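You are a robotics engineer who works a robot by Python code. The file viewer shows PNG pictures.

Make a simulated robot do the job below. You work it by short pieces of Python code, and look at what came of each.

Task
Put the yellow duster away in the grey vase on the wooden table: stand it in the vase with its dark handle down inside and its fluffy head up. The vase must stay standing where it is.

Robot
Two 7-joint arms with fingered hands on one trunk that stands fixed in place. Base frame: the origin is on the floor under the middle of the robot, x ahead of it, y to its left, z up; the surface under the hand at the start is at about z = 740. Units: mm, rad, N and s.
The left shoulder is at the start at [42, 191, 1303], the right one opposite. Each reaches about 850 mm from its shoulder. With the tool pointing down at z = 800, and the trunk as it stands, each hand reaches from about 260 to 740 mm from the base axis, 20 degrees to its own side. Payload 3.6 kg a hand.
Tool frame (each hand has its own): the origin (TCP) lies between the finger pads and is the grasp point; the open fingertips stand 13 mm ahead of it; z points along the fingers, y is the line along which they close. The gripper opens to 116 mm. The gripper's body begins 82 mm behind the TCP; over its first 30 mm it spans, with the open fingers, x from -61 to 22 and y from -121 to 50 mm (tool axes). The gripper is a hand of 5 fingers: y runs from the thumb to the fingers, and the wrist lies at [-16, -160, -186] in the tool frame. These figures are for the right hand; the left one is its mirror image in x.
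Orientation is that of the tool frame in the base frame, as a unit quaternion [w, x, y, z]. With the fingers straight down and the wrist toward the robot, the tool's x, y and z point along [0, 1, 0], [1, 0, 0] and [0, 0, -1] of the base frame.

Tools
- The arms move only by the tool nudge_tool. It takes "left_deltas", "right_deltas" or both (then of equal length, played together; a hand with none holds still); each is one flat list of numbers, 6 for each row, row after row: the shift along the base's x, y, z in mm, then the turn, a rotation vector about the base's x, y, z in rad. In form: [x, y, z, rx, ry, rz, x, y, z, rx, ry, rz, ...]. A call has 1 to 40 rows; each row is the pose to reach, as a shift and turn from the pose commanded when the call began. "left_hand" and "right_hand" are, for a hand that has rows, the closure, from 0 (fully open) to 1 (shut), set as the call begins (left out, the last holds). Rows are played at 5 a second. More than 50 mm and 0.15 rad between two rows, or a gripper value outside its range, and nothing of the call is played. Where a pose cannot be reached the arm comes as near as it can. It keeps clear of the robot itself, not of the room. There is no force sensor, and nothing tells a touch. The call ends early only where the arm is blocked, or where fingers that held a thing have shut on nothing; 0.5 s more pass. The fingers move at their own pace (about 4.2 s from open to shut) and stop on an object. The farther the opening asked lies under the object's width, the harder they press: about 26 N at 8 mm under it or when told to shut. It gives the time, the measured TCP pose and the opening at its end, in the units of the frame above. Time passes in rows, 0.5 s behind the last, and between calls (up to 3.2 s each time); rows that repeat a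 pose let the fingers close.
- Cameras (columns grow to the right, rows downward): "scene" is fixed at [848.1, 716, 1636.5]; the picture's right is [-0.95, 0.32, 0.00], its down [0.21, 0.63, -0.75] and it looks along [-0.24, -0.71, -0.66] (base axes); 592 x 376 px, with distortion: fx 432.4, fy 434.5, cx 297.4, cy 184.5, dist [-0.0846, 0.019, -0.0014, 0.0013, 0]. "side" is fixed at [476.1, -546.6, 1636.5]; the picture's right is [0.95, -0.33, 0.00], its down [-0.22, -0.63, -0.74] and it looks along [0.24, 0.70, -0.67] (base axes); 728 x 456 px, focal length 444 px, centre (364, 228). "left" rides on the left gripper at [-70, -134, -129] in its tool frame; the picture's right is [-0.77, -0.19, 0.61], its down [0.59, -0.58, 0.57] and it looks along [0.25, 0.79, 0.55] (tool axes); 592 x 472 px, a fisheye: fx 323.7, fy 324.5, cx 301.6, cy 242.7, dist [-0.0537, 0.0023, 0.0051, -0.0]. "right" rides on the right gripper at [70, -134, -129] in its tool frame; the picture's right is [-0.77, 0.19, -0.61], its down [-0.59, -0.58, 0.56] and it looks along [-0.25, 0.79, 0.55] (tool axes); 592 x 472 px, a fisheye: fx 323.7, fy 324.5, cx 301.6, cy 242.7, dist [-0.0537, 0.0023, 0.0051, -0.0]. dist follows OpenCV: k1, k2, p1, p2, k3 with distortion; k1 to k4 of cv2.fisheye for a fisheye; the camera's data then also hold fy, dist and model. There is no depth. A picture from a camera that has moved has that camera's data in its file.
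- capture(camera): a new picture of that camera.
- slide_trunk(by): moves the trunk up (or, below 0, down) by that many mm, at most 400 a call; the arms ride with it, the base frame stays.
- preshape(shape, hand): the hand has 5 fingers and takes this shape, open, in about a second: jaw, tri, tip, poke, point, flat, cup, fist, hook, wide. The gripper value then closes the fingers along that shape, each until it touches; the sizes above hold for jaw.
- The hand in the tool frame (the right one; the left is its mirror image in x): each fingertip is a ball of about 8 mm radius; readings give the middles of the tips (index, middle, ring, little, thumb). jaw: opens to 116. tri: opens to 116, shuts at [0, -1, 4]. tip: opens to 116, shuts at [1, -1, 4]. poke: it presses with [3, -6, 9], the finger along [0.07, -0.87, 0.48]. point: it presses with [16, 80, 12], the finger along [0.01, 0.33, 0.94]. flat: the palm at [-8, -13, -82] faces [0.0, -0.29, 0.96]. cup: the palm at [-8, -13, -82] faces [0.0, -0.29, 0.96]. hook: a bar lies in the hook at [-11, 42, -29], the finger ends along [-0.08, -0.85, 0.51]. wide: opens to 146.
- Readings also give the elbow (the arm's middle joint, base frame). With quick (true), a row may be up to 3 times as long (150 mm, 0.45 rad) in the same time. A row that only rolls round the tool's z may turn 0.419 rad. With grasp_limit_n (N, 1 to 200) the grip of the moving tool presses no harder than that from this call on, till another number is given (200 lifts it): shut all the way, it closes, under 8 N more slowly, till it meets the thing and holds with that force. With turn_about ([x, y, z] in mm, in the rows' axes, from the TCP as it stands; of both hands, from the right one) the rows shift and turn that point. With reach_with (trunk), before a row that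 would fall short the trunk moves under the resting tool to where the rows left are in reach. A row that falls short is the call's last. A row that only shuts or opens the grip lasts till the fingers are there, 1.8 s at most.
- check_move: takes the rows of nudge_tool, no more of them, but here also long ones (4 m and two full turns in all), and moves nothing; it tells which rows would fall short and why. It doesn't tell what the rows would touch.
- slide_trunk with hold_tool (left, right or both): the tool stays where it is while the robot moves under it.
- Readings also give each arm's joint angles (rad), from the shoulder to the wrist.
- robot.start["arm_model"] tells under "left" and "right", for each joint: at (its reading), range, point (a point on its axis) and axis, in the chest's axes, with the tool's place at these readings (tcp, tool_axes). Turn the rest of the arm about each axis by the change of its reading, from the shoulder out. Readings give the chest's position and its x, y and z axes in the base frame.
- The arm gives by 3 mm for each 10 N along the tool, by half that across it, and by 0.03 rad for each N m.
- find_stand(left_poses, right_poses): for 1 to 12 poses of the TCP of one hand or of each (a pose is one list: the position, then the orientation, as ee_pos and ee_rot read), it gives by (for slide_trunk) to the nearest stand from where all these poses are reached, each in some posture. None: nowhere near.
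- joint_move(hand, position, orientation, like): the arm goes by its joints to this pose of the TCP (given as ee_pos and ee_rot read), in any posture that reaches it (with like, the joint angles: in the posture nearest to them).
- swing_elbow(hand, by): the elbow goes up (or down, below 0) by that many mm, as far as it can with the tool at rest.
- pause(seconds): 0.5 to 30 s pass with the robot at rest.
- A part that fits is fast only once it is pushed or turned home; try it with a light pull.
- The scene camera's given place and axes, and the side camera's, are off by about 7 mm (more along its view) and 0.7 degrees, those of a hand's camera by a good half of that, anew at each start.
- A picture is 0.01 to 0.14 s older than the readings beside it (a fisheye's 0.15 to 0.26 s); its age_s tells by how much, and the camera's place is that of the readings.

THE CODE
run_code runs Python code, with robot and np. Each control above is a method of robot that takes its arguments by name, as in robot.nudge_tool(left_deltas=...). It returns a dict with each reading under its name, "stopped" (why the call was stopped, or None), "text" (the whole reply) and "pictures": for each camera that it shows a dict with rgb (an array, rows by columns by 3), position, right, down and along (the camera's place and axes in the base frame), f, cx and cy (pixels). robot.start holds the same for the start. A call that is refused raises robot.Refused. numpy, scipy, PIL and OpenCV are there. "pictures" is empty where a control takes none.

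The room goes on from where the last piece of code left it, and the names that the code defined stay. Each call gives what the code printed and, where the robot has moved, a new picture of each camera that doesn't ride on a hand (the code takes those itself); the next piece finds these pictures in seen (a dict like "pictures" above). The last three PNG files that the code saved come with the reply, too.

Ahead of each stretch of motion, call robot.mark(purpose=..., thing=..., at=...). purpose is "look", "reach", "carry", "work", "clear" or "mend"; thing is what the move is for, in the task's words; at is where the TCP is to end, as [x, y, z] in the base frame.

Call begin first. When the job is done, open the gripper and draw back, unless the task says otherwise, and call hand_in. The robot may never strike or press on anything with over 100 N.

Request:
begin()

```text
The code runs in /workdir/runs/start0.
clock: 0.0
left_ee_pos: [507.0, 331.3, 1240.4]
left_ee_rot: [0.0, 0.708, 0.707, 0.0]
left_grip_width: 115.9
left_shape: jaw
left_fingertips: [[-9.5, 66.1, 4.0], [10.1, 66.2, 4.6], [27.3, 66.2, -0.1], [44.3, 65.4, -20.1], [-0.5, -67.2, 4.1]]
left_joint angles: [0.63, 1.016, 0.232, 2.039, 0.962, -1.773, 0.421]
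left_elbow: [195.0, 441.0, 1199.6]
right_ee_pos: [568.3, -188.4, 1202.7]
right_ee_rot: [0.0, 0.706, 0.708, 0.0]
right_grip_width: 116.0
right_shape: jaw
right_fingertips: [[8.3, 66.4, 5.1], [-9.8, 66.0, 4.9], [-27.7, 65.9, 0.0], [-44.0, 66.5, -20.5], [0.0, -66.9, 4.2]]
right_joint angles: [0.979, 1.028, -0.464, 2.016, 0.845, -1.578, 0.876]
right_elbow: [262.7, -411.9, 1250.6]
trunk travel left (down, up): [-493.0, 270.0]
chest position: [10.1, 1.5, 1300.2]
chest axes: [[0.9995, 0.0004, -0.0328], [-0.0004, 1.0, -0.0001], [0.0328, 0.0001, 0.9995]]
at 0 s; pictures: scene, side
```

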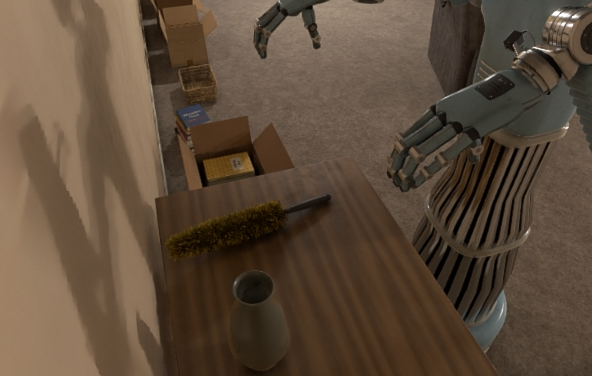

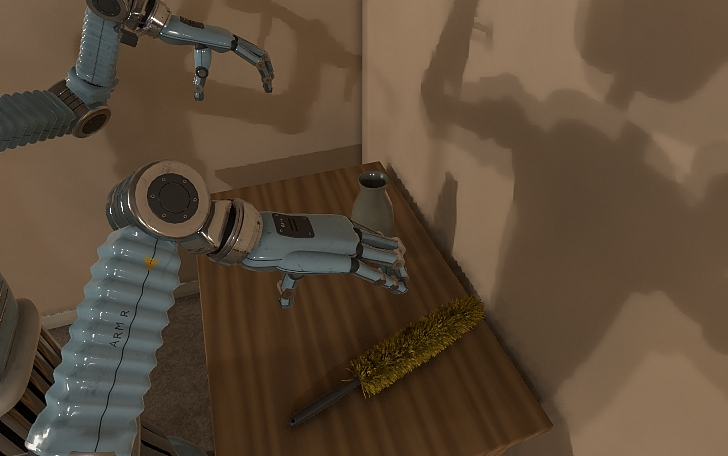

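```python
from PIL import Image
import cv2, json
print(robot.start.keys())
P=robot.start['pictures']
for k,v in P.items():
    print(k,{a:(b if a!='rgb' else b.shape) for a,b in v.items()})
print(robot.start['arm_model'])
def up(rgb,box,s,name,gain=1.0):
    im=Image.fromarray(np.clip(rgb*gain,0,255).astype(np.uint8)).crop(box)
    im=im.resize((im.width*s,im.height*s),Image.BICUBIC); im.save(name)
up(P['scene']['rgb'],(150,170,350,376),5,'a.png',1.6)
up(P['side']['rgb'],(270,150,510,450),4,'b.png',1.6)
r=robot.capture(camera='right'); l=robot.capture(camera='left')
print(r['text'])
Image.fromarray(np.hstack([l['pictures']['left']['rgb'],r['pictures']['right']['rgb']])).save('c.png')
```

```text
dict_keys(['stopped', 'text', 'clock', 'left_ee_pos', 'left_ee_rot', 'left_grip_width', 'left_shape', 'left_fingertips', 'left_joint angles', 'left_elbow', 'right_ee_pos', 'right_ee_rot', 'right_grip_width', 'right_shape', 'right_fingertips', 'right_joint angles', 'right_elbow', 'trunk travel left (down, up)', 'chest position', 'chest axes', 'pictures', 'arm_model'])
scene {'position': array([ 848.1,  716. , 1636.5]), 'right': array([-0.9467,  0.3222,  0.    ]), 'down': array([ 0.213 ,  0.6258, -0.7503]), 'along': array([-0.2417, -0.7103, -0.6611]), 'f': 432.4, 'cx': 297.4, 'cy': 184.5, 'fy': 434.5, 'dist': array([-0.0846,  0.019 , -0.0014,  0.0013,  0.    ]), 'model': 'radial', 'age_s': 0.034, 'rgb': (376, 592, 3)}
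right {'position': array([ 433.6, -119.4, 1332.5]), 'right': array([ 0.1895, -0.7678,  0.612 ]), 'down': array([-0.5757, -0.5918, -0.5642]), 'along': array([ 0.7954, -0.2454, -0.5542]), 'f': 323.7, 'cx': 301.6, 'cy': 242.7, 'fy': 324.5, 'dist': array([-0.0537,  0.0023,  0.0051, -0.    ]), 'model': 'fisheye', 'age_s': 0.184, 'rgb': (472, 592, 3)}
left {'position': array([ 373. ,  261.8, 1369.8]), 'right': array([-0.1866, -0.7693, -0.6111]), 'down': array([-0.5773,  0.5892, -0.5653]), 'along': array([ 0.7949,  0.2472, -0.5541]), 'f': 323.7, 'cx': 301.6, 'cy': 242.7, 'fy': 324.5, 'dist': array([-0.0537,  0.0023,  0.0051, -0.    ]), 'model': 'fisheye', 'age_s': 0.222, 'rgb': (472, 592, 3)}
side {'position': array([ 476.1, -546.6, 1636.5]), 'right': array([ 0.9455, -0.3255,  0.    ]), 'down': array([-0.2184, -0.6344, -0.7415]), 'along': array([ 0.2414,  0.7012, -0.6709]), 'f': 443.9, 'cx': 364.0, 'cy': 228.0, 'age_s': 0.032, 'rgb': (456, 728, 3)}
{'left': {'at': [0.62971, 1.01491, 0.23161, 2.03837, 0.96168, -1.77378, 0.41993], 'range': [[-1.15192, 2.96706], [-0.40143, 2.56563], [-2.56563, 2.56563], [0.03491, 2.51327], [-2.86234, 2.86234], [-2.00713, 2.00713], [-3.00197, 3.00197]], 'point': [[19.6, 124.5, 0.1], [31.4, 191.4, 3.8], [73.1, 266.9, -32.6], [190.6, 441.9, -96.7], [250.3, 425.6, -22.5], [333.0, 347.4, 136.9], [375.0, 347.4, 101.5]], 'axis': [[0.0001, -0.9553, -0.2956], [0.808, -0.1741, 0.5628], [-0.4448, -0.8067, 0.3891], [0.5614, -0.5897, -0.5806], [-0.4225, 0.3991, -0.8138], [-0.2624, -0.9132, -0.3116], [-0.7646, -0.0002, 0.6445]], 'slides': [False, False, False, False, False, False, False], 'tcp': [499.1, 331.3, -44.1], 'tool_axes': [[-0.0003, 1.0, -0.0001], [0.9995, 0.0003, 0.0327], [0.0327, -0.0001, -0.9995]]}, 'right': {'at': [0.97878, 1.0287, -0.46408, 2.01603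, 0.84456, -1.5776, 0.87528], 'range': [[-1.15192, 2.96706], [-0.40143, 2.56563], [-2.56563, 2.56563], [0.03491, 2.51327], [-2.86234, 2.86234], [-2.00713, 2.00713], [-3.00197, 3.00197]], 'point': [[19.6, -124.7, 0.1], [36.3, -190.1, 8.6], [94.2, -261.1, -10.2], [251.2, -412.7, -40.9], [314.4, -355.7, 5.0], [394.0, -205.2, 101.8], [436.1, -205.2, 66.3]], 'axis': [[-0.0001, -0.9554, 0.2954], [-0.5578, -0.2452, -0.7929], [0.6191, -0.7592, -0.2008], [-0.2446, -0.4294, 0.8693], [0.4069, 0.7684, 0.494], [0.4956, -0.64, 0.5872], [0.7646, 0.0008, -0.6446]], 'slides': [False, False, False, False, False, False, False], 'tcp': [560.1, -188.9, -79.2], 'tool_axes': [[-0.0012, 1.0, -0.0003], [0.9995, 0.0013, 0.0326], [0.0326, -0.0003, -0.9995]]}}
taken
at 0 s; pictures: a.png, b.png, c.png
```

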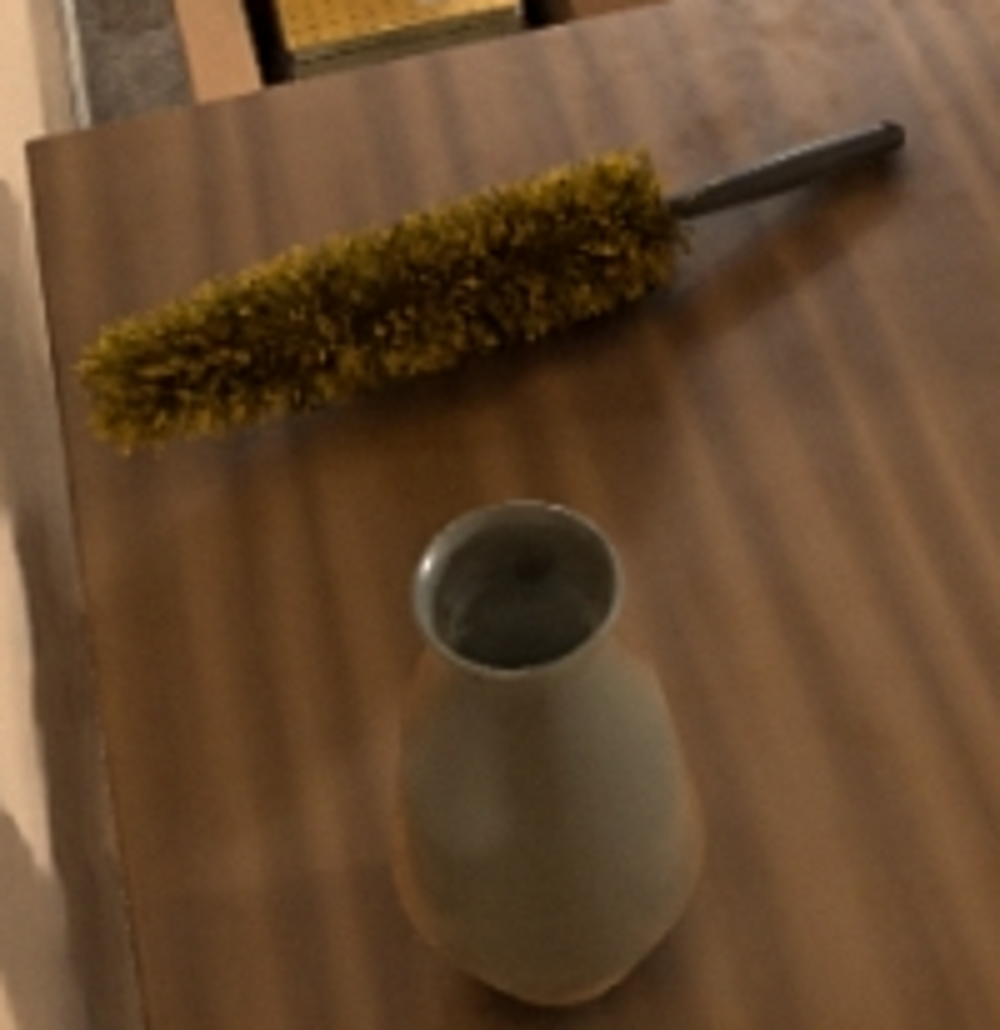

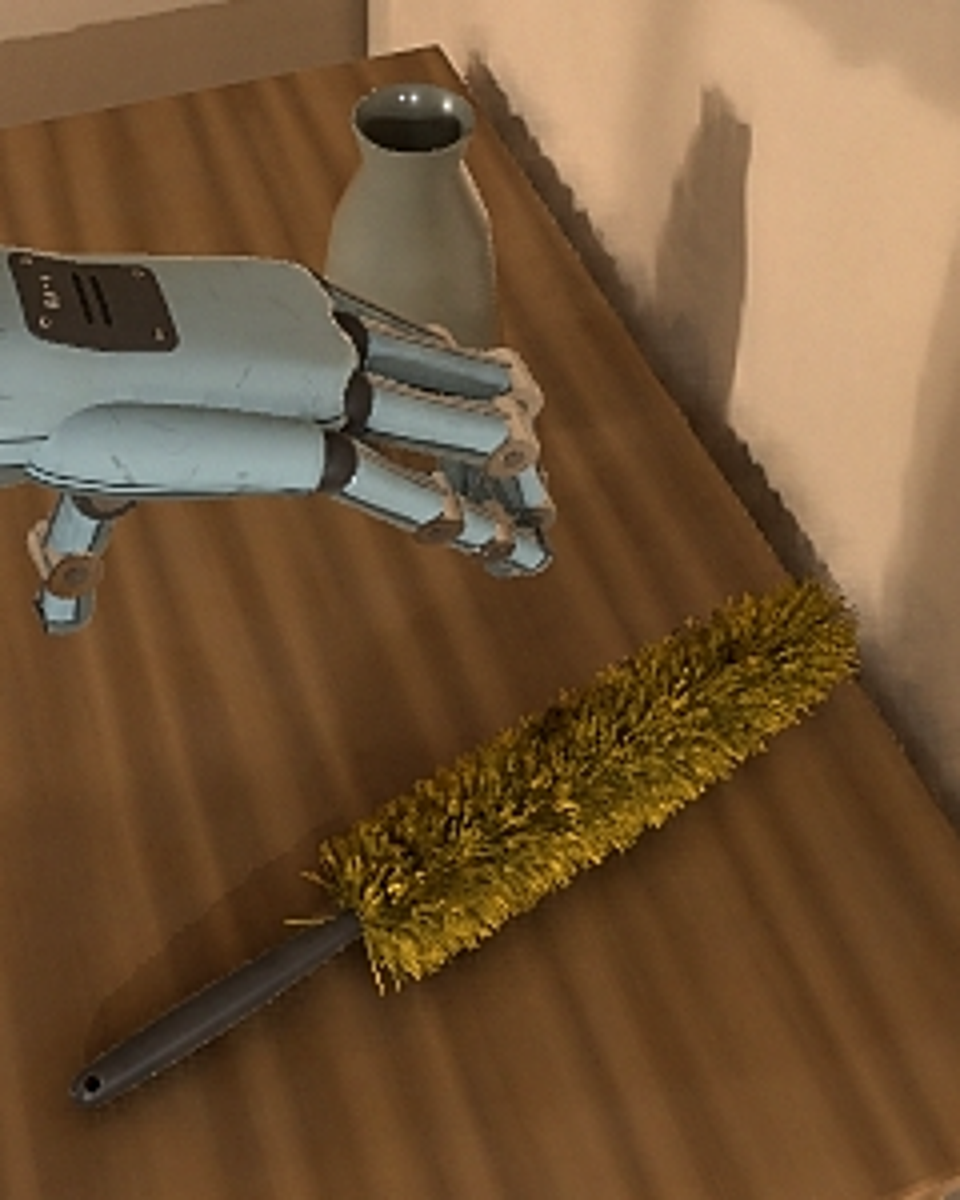

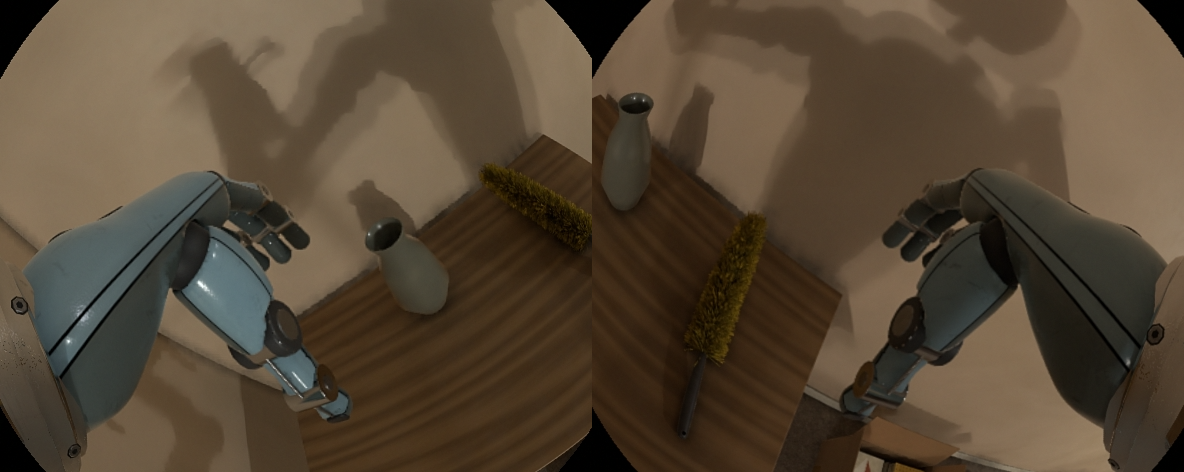

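```python
from scipy.spatial.transform import Rotation as Ro
np.set_printoptions(precision=3,suppress=True,linewidth=150)
def K(c): return np.array([[c['f'],0,c['cx']],[0,c.get('fy',c['f']),c['cy']],[0,0,1.]])
def RR(c): return np.array([c['right'],c['down'],c['along']],float)
def ray(c,uv):
    p=np.array([[uv]],float)
    if c.get('model')=='fisheye': n=cv2.fisheye.undistortPoints(p,K(c),np.array(c['dist'],float))
    elif 'dist' in c: n=cv2.undistortPoints(p,K(c),np.array(c['dist'],float))
    else: n=cv2.undistortPoints(p,K(c),None)
    d=RR(c).T@np.array([*n[0,0],1.]); return np.array(c['position'],float),d/np.linalg.norm(d)
def proj(c,X):
    X=np.atleast_2d(X).astype(float); Y=(X-c['position'])@RR(c).T
    if c.get('model')=='fisheye': return cv2.fisheye.projectPoints(Y[None],np.zeros(3),np.zeros(3),K(c),np.array(c['dist'],float))[0][0]
    return cv2.projectPoints(Y,np.zeros(3),np.zeros(3),K(c),np.array(c['dist'],float) if 'dist' in c else None)[0][:,0]
def tri(obs):
    A=np.zeros((3,3));b=np.zeros(3);rs=[ray(c,uv) for c,uv in obs]
    for o,d in rs:
        M=np.eye(3)-np.outer(d,d);A+=M;b+=M@o
    X=np.linalg.solve(A,b)
    return X,np.array([np.linalg.norm(np.cross(X-o,d)) for o,d in rs])
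def onz(c,uv,z):
    o,d=ray(c,uv);return o+d*(z-o[2])/d[2]
S,D,L,R=P['scene'],P['side'],l['pictures']['left'],r['pictures']['right']
up(R['rgb'],(0,70,260,460),3,'a.png',1.8)
up(L['rgb'],(330,110,592,340),4,'b.png',1.8)
print('handle end',tri([(S,(150+903/5,170+133/5)),(D,(270+75/4,150+1095/4)),(R,(684-592,438))]))
print('neck',tri([(S,(150+672/5,170+208/5)),(D,(270+358/4,150+922/4)),(R,(702-592,357))]))
print('tip',tri([(S,(150+85/5,170+395/5)),(D,(270+850/4,150+612/4)),(R,(756-592,214)),(L,(481,171))]))
print('mouth',tri([(S,(150+517/5,170+588/5)),(D,(270+413/4,150+118/4)),(R,(636-592,103)),(L,(384,235))]))
print('corner',tri([(S,(150+27/5,170+143/5)),(D,(553,426)),(R,(842-592,293)),(L,(542,134))]))
print('corner2',tri([(D,(379.5,161)),(L,(300,315))]), onz(D,(379.5,161),740), onz(S,(353,158),740), onz(D,(196,257),740))
```

```text
handle end (array([ 462.185, -131.596,  772.203]), array([5.006, 2.11 , 3.993]))
neck (array([612.949, -97.31 , 789.025]), array([4.058, 7.672, 5.015]))
tip (array([934.782, -20.604, 824.733]), array([10.527, 11.399,  8.893,  8.418]))
mouth (array([ 777.836,  273.136, 1000.39 ]), array([5.401, 5.05 , 4.888, 6.097]))
corner (array([ 954.92 , -292.451,  756.898]), array([10.29 ,  8.523,  7.07 ,  8.751]))
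corner2 (array([910.003, 572.461, 832.177]), array([8.368, 8.368])) [969.077 713.332 740.   ] [ 299.462 -314.134  740.   ] [313.205 429.166 740.   ]
at 0 s; pictures: a.png, b.png
```

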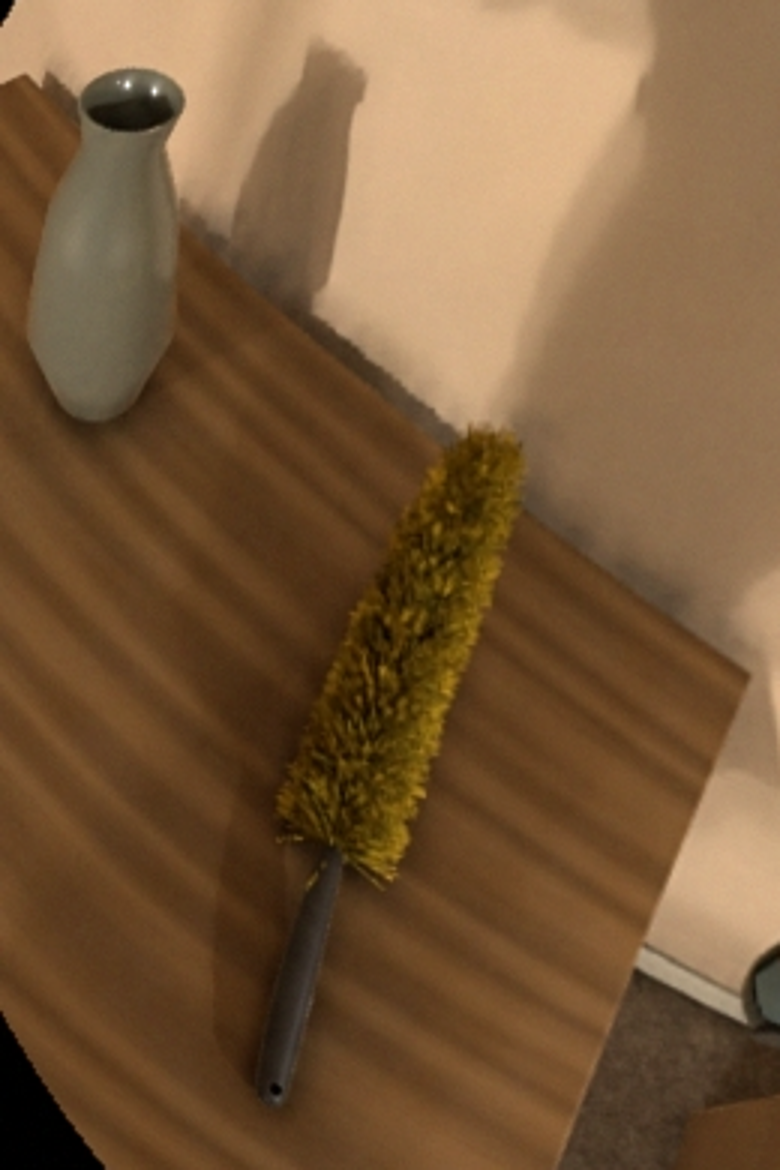

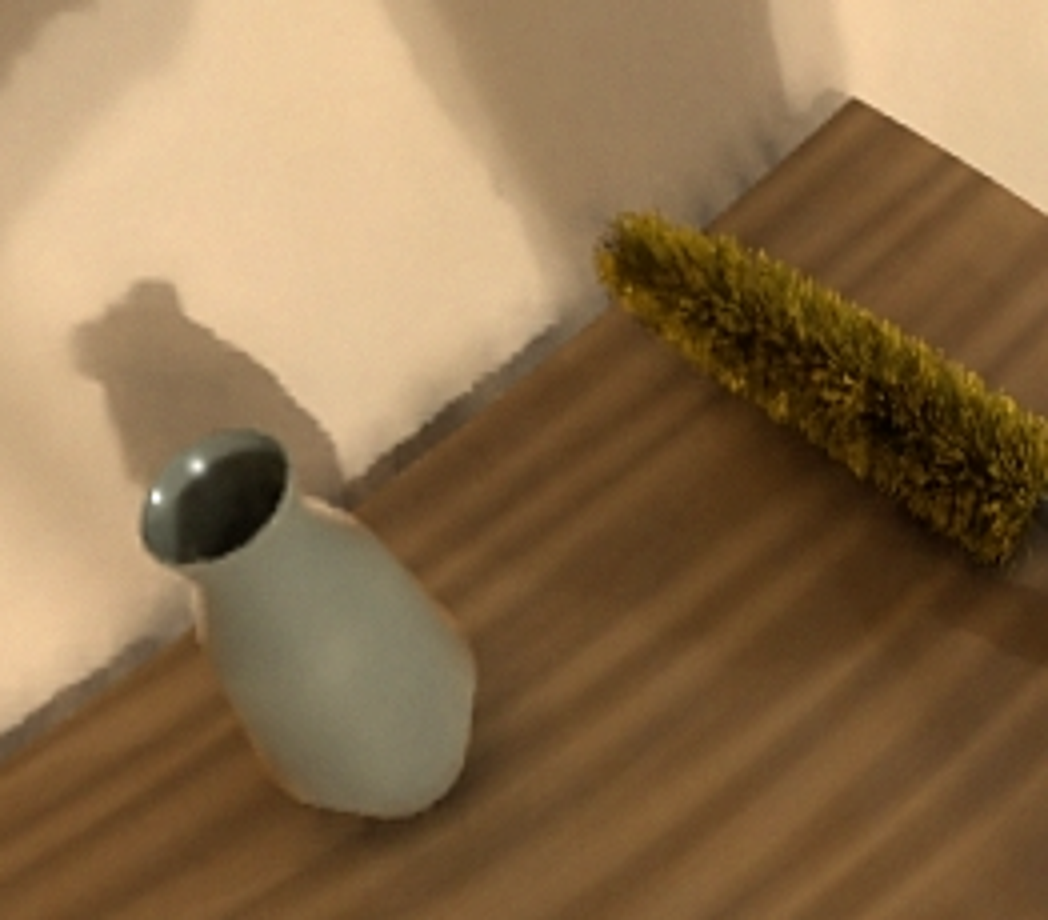

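```python
def cap(cam,n=6):
    ps=[robot.capture(camera=cam)['pictures'][cam] for _ in range(n)]
    c=dict(ps[-1]); c['rgb']=np.mean([p['rgb'].astype(float) for p in ps],0); return c
S,D,L,R=[cap(k) for k in ['scene','side','left','right']]
from PIL import ImageDraw
def view(c,box,s,gain=1.6,pts=None,grid=None,lines=None):
    im=Image.fromarray(np.clip(c['rgb']*gain,0,255).astype(np.uint8)).crop(box)
    im=im.resize((im.width*s,im.height*s),Image.BICUBIC); d=ImageDraw.Draw(im)
    T=lambda u,v:((u+.5-box[0])*s,(v+.5-box[1])*s)
    if grid:
        for u in range(-(-box[0]//grid)*grid,box[2],grid):
            x,_=T(u,0); d.line([(x,0),(x,8)],fill='white'); d.text((x+2,8),str(u),fill='white')
            for v in range(-(-box[1]//grid)*grid,box[3],grid):
                x,y=T(u,v); d.point([(x,y),(x+1,y),(x,y+1),(x-1,y),(x,y-1)],fill='cyan')
        for v in range(-(-box[1]//grid)*grid,box[3],grid):
            _,y=T(0,v); d.line([(0,y),(8,y)],fill='white'); d.text((10,y-5),str(v),fill='white')
    if pts is not None:
        for u,v in proj(c,pts):
            x,y=T(u,v); d.ellipse([x-2,y-2,x+2,y+2],outline='red',fill='red')
    if lines is not None:
        for ln in lines:
            d.line([T(u,v) for u,v in proj(c,ln)],fill='lime')
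    return im
def Rq(q): return Ro.from_quat([q[1],q[2],q[3],q[0]])
def qR(R_): q=R_.as_quat(); return [float(q[3]),float(q[0]),float(q[1]),float(q[2])]
def tips(st,h): return Rq(st[h+'_ee_rot']).apply(np.array(st[h+'_fingertips']))+st[h+'_ee_pos']
st=robot.start
T=np.vstack([tips(st,'left'),tips(st,'right')])
view(S,(230,0,520,210),4,pts=T,grid=20).save('a.png')
view(D,(170,40,430,320),4,pts=T,grid=20).save('b.png')
a=view(L,(200,160,380,440),3,pts=T[:5],grid=20);b=view(R,(220,160,400,440),3,pts=T[5:],grid=20)
Image.fromarray(np.hstack([a,b])).save('c.png')
```

```text
at 0 s; pictures: a.png, b.png, c.png
```

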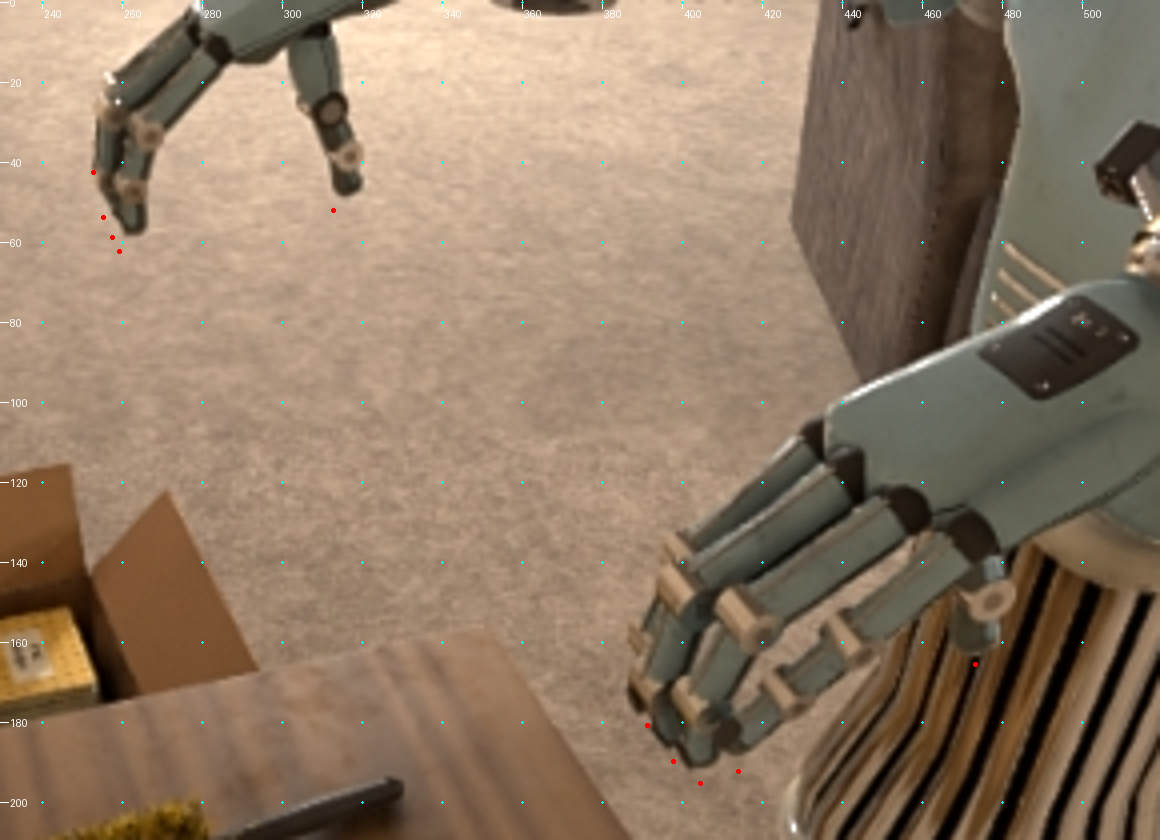

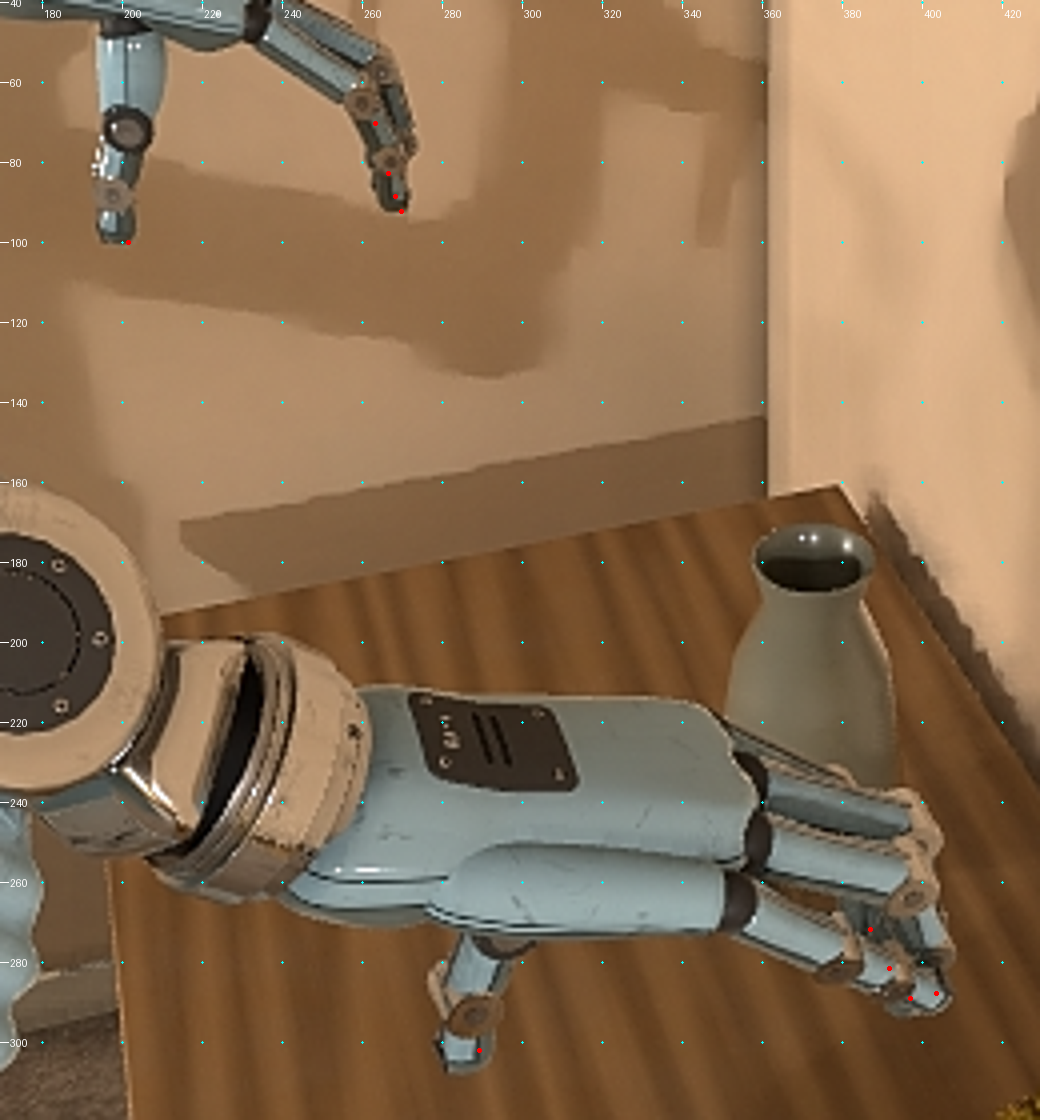

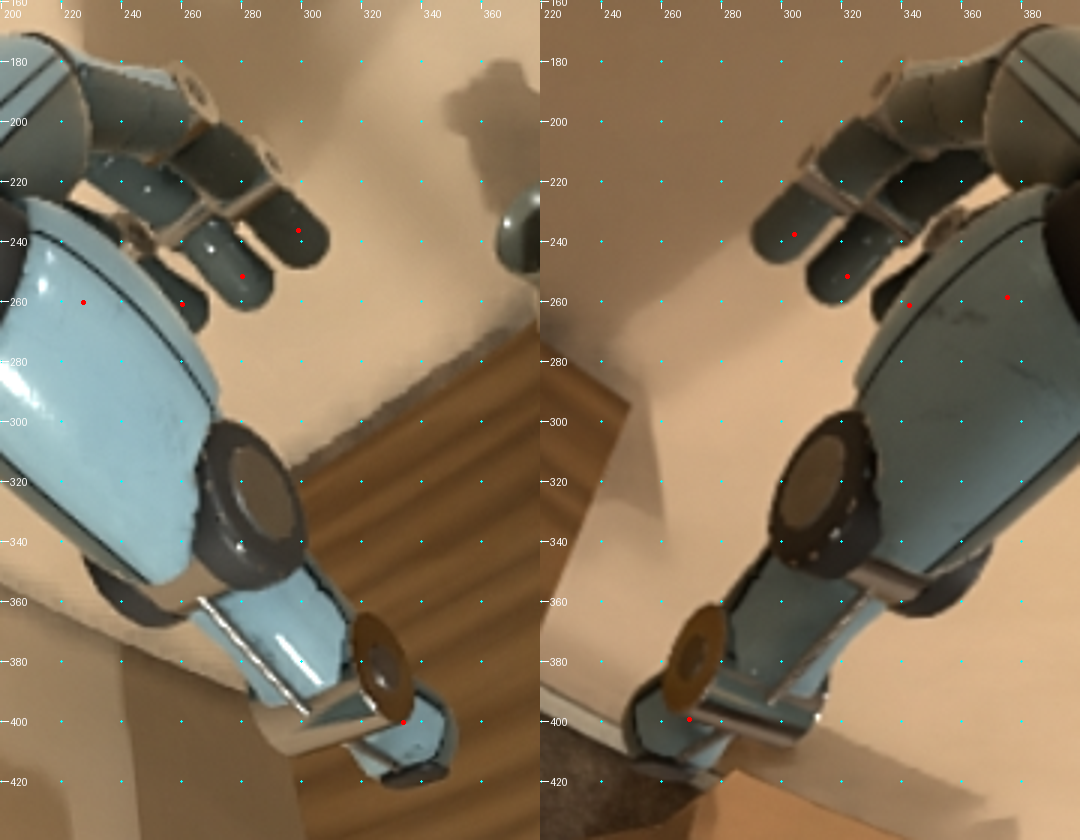

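```python
def grid(ims,cols):
    w=max(i.width for i in ims);h=max(i.height for i in ims);rows=-(-len(ims)//cols)
    G=Image.new('RGB',(w*cols,h*rows))
    for k,i in enumerate(ims): G.paste(i,((k%cols)*w,(k//cols)*h))
    return G
def bx(u,v,h=30): return (int(u)-h,int(v)-h,int(u)+h,int(v)+h)
grid([view(S,bx(253,287),9,2,grid=10),view(D,bx(373,180),9,2,grid=10),view(L,bx(384,235),9,2,grid=10),view(R,bx(44,103),9,2,grid=10)],2).save('a.png')
grid([view(S,(270,180,340,230),9,2,grid=10),view(D,(280,365,375,435),7,2,grid=10),view(R,(70,345,135,445),6,2.2,grid=10)],2).save('b.png')
grid([view(S,bx(155,198,15),10,2,grid=10),view(S,bx(353,158,15),10,2,grid=10),view(D,bx(553,426,15),10,2,grid=10),view(D,bx(379,161,15),10,2,grid=10),view(L,bx(542,134,15),10,2,grid=10),view(R,bx(250,294,15),10,2,grid=10),view(R,bx(15,95,15),10,2,grid=10)],4).save('c.png')
```

```text
at 0 s; pictures: a.png, b.png, c.png
```

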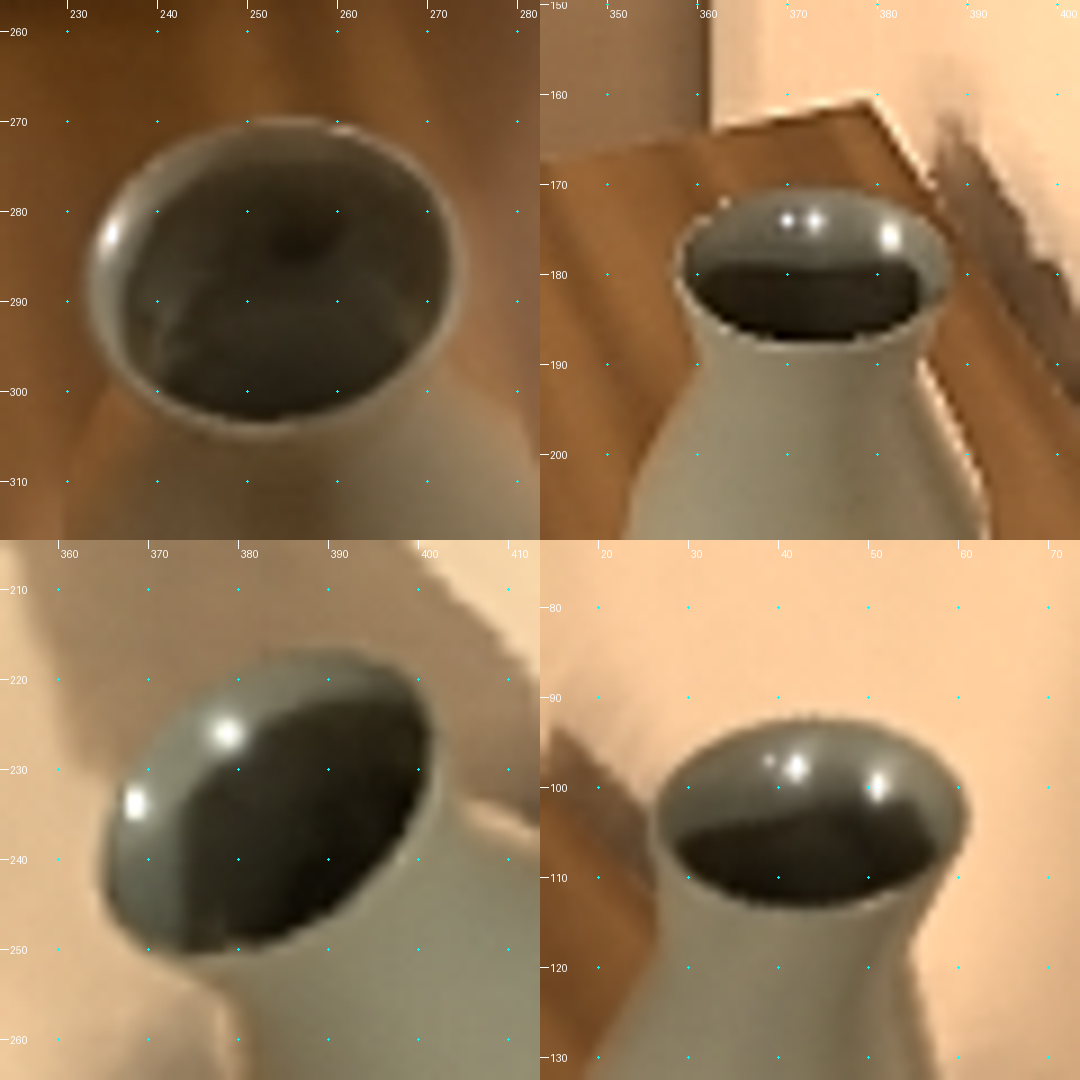

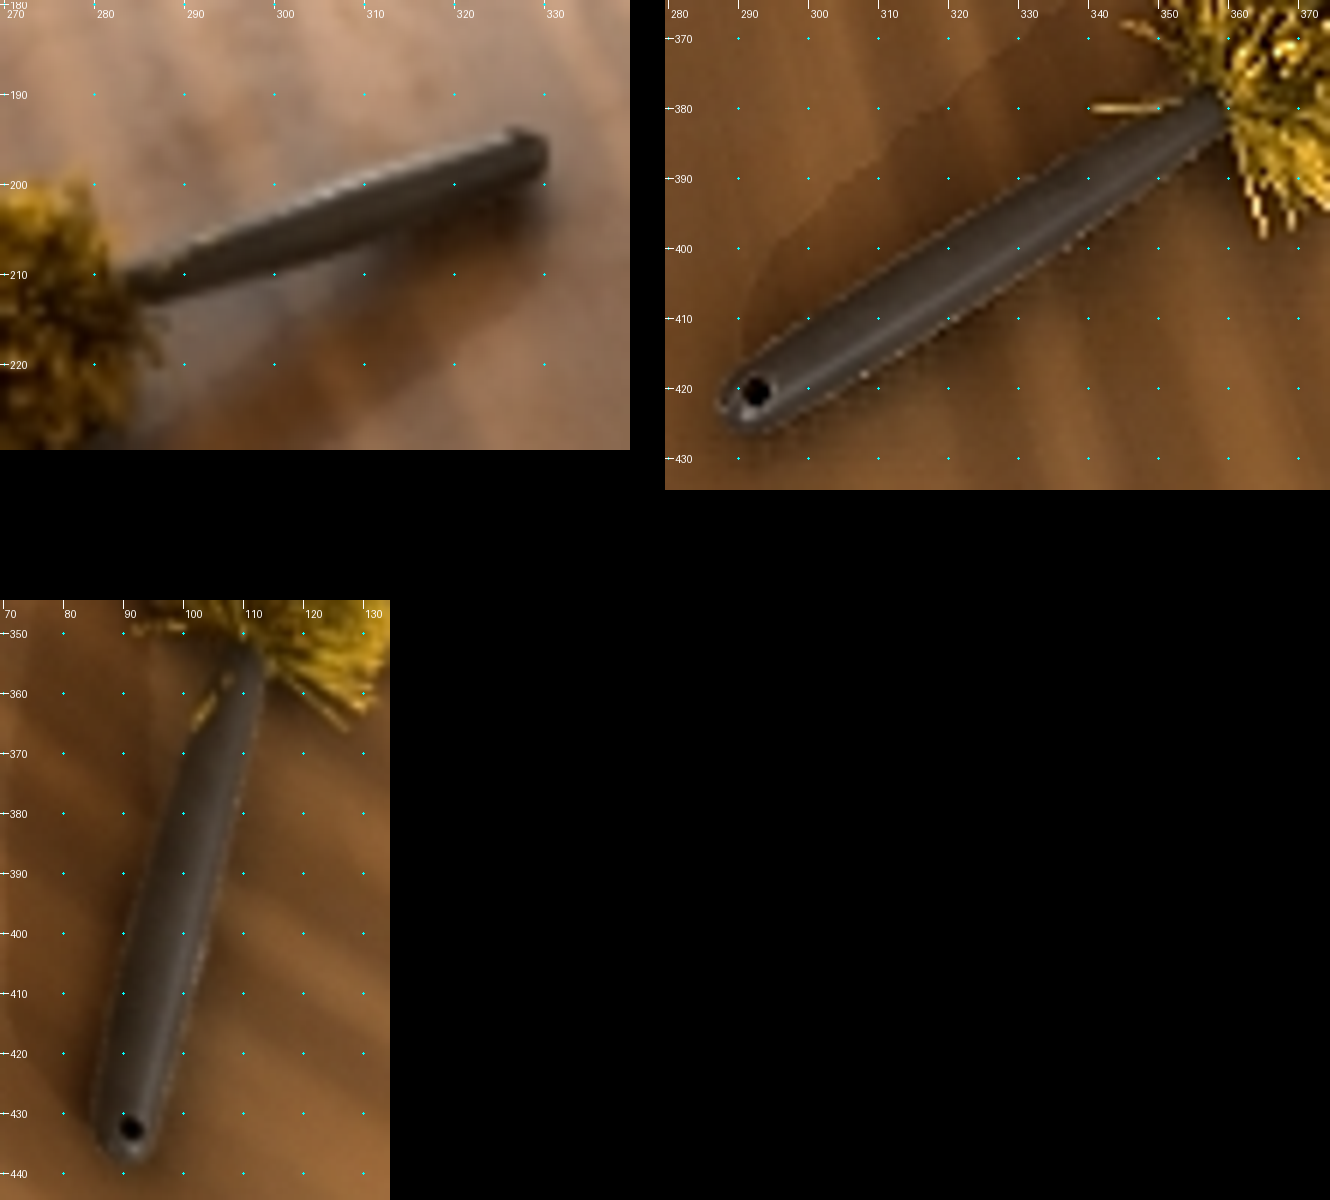

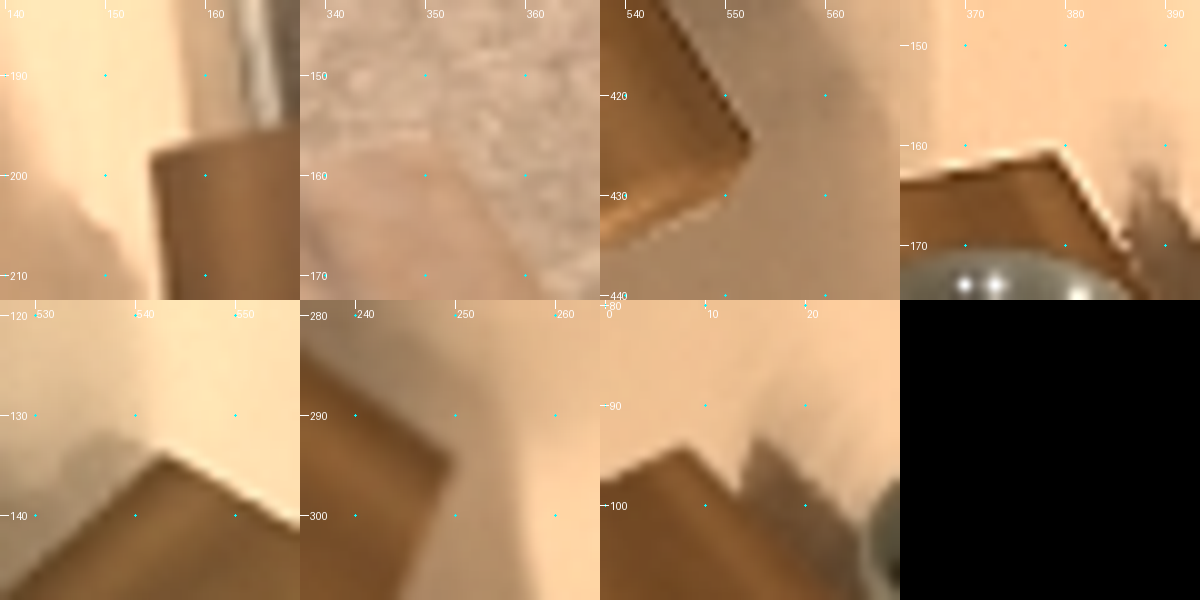

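```python
from scipy.optimize import least_squares
def adj(c,p):
    c=dict(c);M=RR(c);c['position']=np.array(c['position'],float)+M.T@p[:3]
    M2=Ro.from_rotvec(p[3:6]).as_matrix()@M
    c['right'],c['down'],c['along']=M2;return c
cams={'S':(S,0),'D':(D,1),'L':(L,2),'R':(R,3)}
known=[('S',T[9],(316.3,44.5),1),('S',T[5],(262.5,54.5),1),('S',T[4],(473.3,157),1.5),('S',T[2],(404.5,186),1.5),('S',T[3],(414,182.5),1.5),
('D',T[4],(198.5,96),1),('D',T[0],(267.7,88.5),1),('D',T[9],(285.3,301.),1.5),('D',T[7],(401,286.5),1.5),
('L',T[0],(299.5,239.5),1.5),('L',T[1],(281.5,254),1.5),('R',T[5],(299.5,238),1.5),('R',T[6],(317.5,251.5),1.5)]
free={'c1':[('S',(154.3,197.6)),('D',(553,425.3)),('L',(543,133.5)),('R',(250,294.4))],
'c2':[('D',(379,160.4)),('R',(8,93.5))],
'c3':[('S',(351.5,156.8))],
'mouth':[('S',(252.9,287.3)),('D',(372.8,179.4)),('L',(383.6,234.1)),('R',(43.3,103.3))],
'hole':[('S',(327,194.5)),('D',(292.6,420.4)),('R',(91.4,432.6))]}
# table edge points
def edge(c,a,b,n=8,w=4):
    from scipy.ndimage import map_coordinates,gaussian_filter
    g=gaussian_filter(c['rgb'][...,2].astype(float),0.7);a=np.array(a,float);b=np.array(b,float)
    t=(b-a)/np.linalg.norm(b-a);nn=np.array([-t[1],t[0]]);out=[]
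    for s in np.linspace(0,1,n):
        p=a+(b-a)*s;o=np.linspace(-w,w,81)
        v=sum(map_coordinates(g,(p+k*t+o[:,None]*nn).T[::-1],order=3) for k in range(-3,4))
        i=np.argmax(np.abs(np.gradient(v)));out.append(p+o[i]*nn)
    return out
edges=[('D','c1','c2',edge(D,(500,335),(545,412),3)),('D','c3',None,edge(D,(198,280),(213,440),4)),('S','c3',None,edge(S,(365,178),(488,360),5)),('S','c1','c2',edge(S,(156,210),(160,245),3)),('D','c2','perp',edge(D,(220,191),(350,166),3))]
names=list(free)
def unpack(x): return x[:24].reshape(4,6),dict(zip(names,x[24:].reshape(-1,3)))
def res(x):
    cp,X=unpack(x);C={k:adj(c,cp[i]) for k,(c,i) in cams.items()};o=[]
    for k,Xk,uv,s in known:o+=list((proj(C[k],Xk)[0]-uv)/s)
    for n in names:
        for k,uv in free[n]:o+=list((proj(C[k],X[n])[0]-uv)/0.5)
    for i in range(4):
        f=1 if i<2 else .55
        o+=list(cp[i,:3]/(np.array([4,4,7])*f))+list(cp[i,3:]/(0.008*f))
    o+=[(X['c1'][2]-X['c2'][2])/.3,(X['c1'][2]-X['c3'][2])/.3,(X['c1'][2]-740)/6]
    e1=X['c2']-X['c1'];e1/=np.linalg.norm(e1);e2=X['c3']-X['c1'];e2/=np.linalg.norm(e2);o+=[e1@e2/.001]
    for k,a,b,ps in edges:
        e=e2 if b=='perp' else e1
        for p in ps:
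            oo,d=ray(C[k],p);nn=np.cross(X[a]-oo,e);nn/=np.linalg.norm(nn);o+=[d@nn*440/.7]
    return np.array(o)
x0=np.r_[np.zeros(24),955,-292,740,969,713,740,300,-314,740,778,273,1000,470,-131,772]
so=least_squares(res,x0,loss='soft_l1',x_scale=np.r_[np.tile([1,1,1,.002,.002,.002],4),np.ones(15)])
cp,X=unpack(so.x);print(cp,X,res(so.x).round(1))
C={k:adj(c,cp[i]) for k,(c,i) in cams.items()}
print('handle end',tri([(C['S'],(330,196.5)),(C['D'],(288.5,423.8)),(C['R'],(90,437))]))
print('neck',tri([(C['S'],(283,211.7)),(C['D'],(359,379.5)),(C['R'],(111,353))]))
print('tip',tri([(C['S'],(167,248.5)),(C['D'],(482,303)),(C['R'],(165,214)),(C['L'],(481,171))]))
```

```text
[[ 1.186  7.594 -5.599  0.01   0.006  0.005]
 [ 0.296  2.01   9.215  0.002 -0.002  0.001]
 [-0.159 -2.198  0.583  0.003  0.001 -0.001]
 [ 2.853 -0.733 -1.379  0.003 -0.002 -0.006]] {'c1': array([ 966.229, -295.217,  741.662]), 'c2': array([967.149, 701.318, 741.668]), 'c3': array([ 322.462, -294.511,  741.632]), 'mouth': array([785.496, 279.269, 992.178]), 'hole': array([ 475.297, -126.657,  761.745])} [-0.5  0.4 -0.2  0.2  0.7  0.1  0.7 -0.1  0.6  0.1  0.3  0.4  0.2  0.1  1.  -0.2 -3.   0.7  0.  -0.9 -0.5 -0.4  0.2 -0.1  0.1 -0.   0.2  0.6  1.1
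 -1.  -0.4  0.1  0.   0.6  0.6  0.2 -0.  -0.  -0.2 -1.7 -0.3 -0.1 -0.1 -0.2  0.4  0.5  0.1 -0.3  0.4 -0.1  0.3  0.1 -0.1 -0.1  0.3  1.9 -0.8  1.3
  0.8  0.7  0.1  0.5  1.3  0.3 -0.3  0.1 -0.1 -1.   0.2  0.8  0.2 -0.3  1.3 -0.3 -0.4  0.6 -0.5 -1.4 -0.   0.1  0.3  0.2  6.2  6.1 -0.3 -0.1  0.3
  0.2  0.3  0.   0.  -0.9 -1.5  0.6  0.2  0.1 -0.1 -0.3 -0.2 -0.2]
handle end (array([ 466.453, -126.577,  751.67 ]), array([0.758, 1.012, 1.544]))
neck (array([623.646, -91.097, 771.728]), array([1.637, 1.036, 0.685]))
tip (array([945.291, -18.506, 812.056]), array([3.857, 5.547, 4.483, 2.463]))
at 0 s; pictures: none, as the robot has not moved
```

```python
H0=np.array([466.5,-126.6,751.7]);N0=np.array([623.6,-91.1,771.7]);TP=np.array([945.3,-18.5,812.])
ax=(TP-H0)/np.linalg.norm(TP-H0);print(ax,np.linalg.norm(N0-H0),np.linalg.norm(TP-H0))
M=X['mouth']
def circ(c,r,n=np.array([0,0,1.])):
    a=np.cross(n,[0,1,0.]);a/=np.linalg.norm(a);b=np.cross(n,a);t=np.linspace(0,2*np.pi,40)
    return np.array(c)+r*(np.outer(np.cos(t),a)+np.outer(np.sin(t),b))
ls=[circ(M,37),circ(M-[0,0,28],30),circ([M[0],M[1],830],58),circ([M[0],M[1],742],38)]+[circ(N0+ax*s,30,ax) for s in (0,70,160,300)]+[np.array([H0,N0,TP])]
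grid([view(C['S'],(150,180,350,376),3,lines=ls),view(C['D'],(280,150,510,440),2,lines=ls),view(C['L'],(350,140,592,330),3,lines=ls),view(C['R'],(0,80,220,450),2,lines=ls)],2).save('a.png')
def graspR(hand,lean,tilt=0,flip=False):
    # tool y across the duster; lean: wrist toward the handle
    s=np.cross(ax,[0,0,1.]);s/=np.linalg.norm(s)   # to the right
    y=s if (hand=='left')!=flip else -s
    dn=np.cross(ax,s);dn*=np.sign(-dn[2])
    y2=y*np.cos(tilt)+dn*np.sin(tilt);dn2=dn*np.cos(tilt)-y*np.sin(tilt)
    z=dn2*np.cos(lean)+ax*np.sin(lean)
    return Ro.from_matrix(np.c_[np.cross(y2,z),y2,z])
def placeR(Rg,az,a_t=None):
    a_t=Rg.inv().apply(ax) if a_t is None else a_t
    h=np.array([0,.743,.669]);h=h-a_t*(h@a_t);h/=np.linalg.norm(h)
    A=np.c_[a_t,h,np.cross(a_t,h)];u=np.array([0,0,1.]);hh=np.array([np.cos(az),np.sin(az),0])
    return Ro.from_matrix(np.c_[u,hh,np.cross(u,hh)]@A.T)
G=N0+ax*65
for hand in('left','right'):
  for lean in (0,15,30):
    Rg=graspR(hand,np.radians(lean));Rp=placeR(Rg,np.radians(0 if hand=='left' else 30))
    for nm,ps in (('g',[list(G)+qR(Rg)]),('p',[list(M+[0,0,60])+qR(Rp),list(M+[0,0,260])+qR(Rp)])):
        try: print(hand,lean,nm,robot.find_stand(**{hand+'_poses':[[float(v) for v in p] for p in ps]})['text'])
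        except Exception as e: print(hand,lean,nm,e)
```

```text
[0.968 0.219 0.122] 162.29805913811788 494.54134306446
left 0 g by: -400.0
left 0 p by: -200.0
left 15 g by: -400.0
left 15 p by: -200.0
left 30 g by: -300.0
left 30 p by: -300.0
right 0 g by: -400.0
right 0 p by: None
right 15 g by: -400.0
right 15 p by: None
right 30 g by: -400.0
right 30 p by: None
at 0 s; pictures: scene, side, a.png
```

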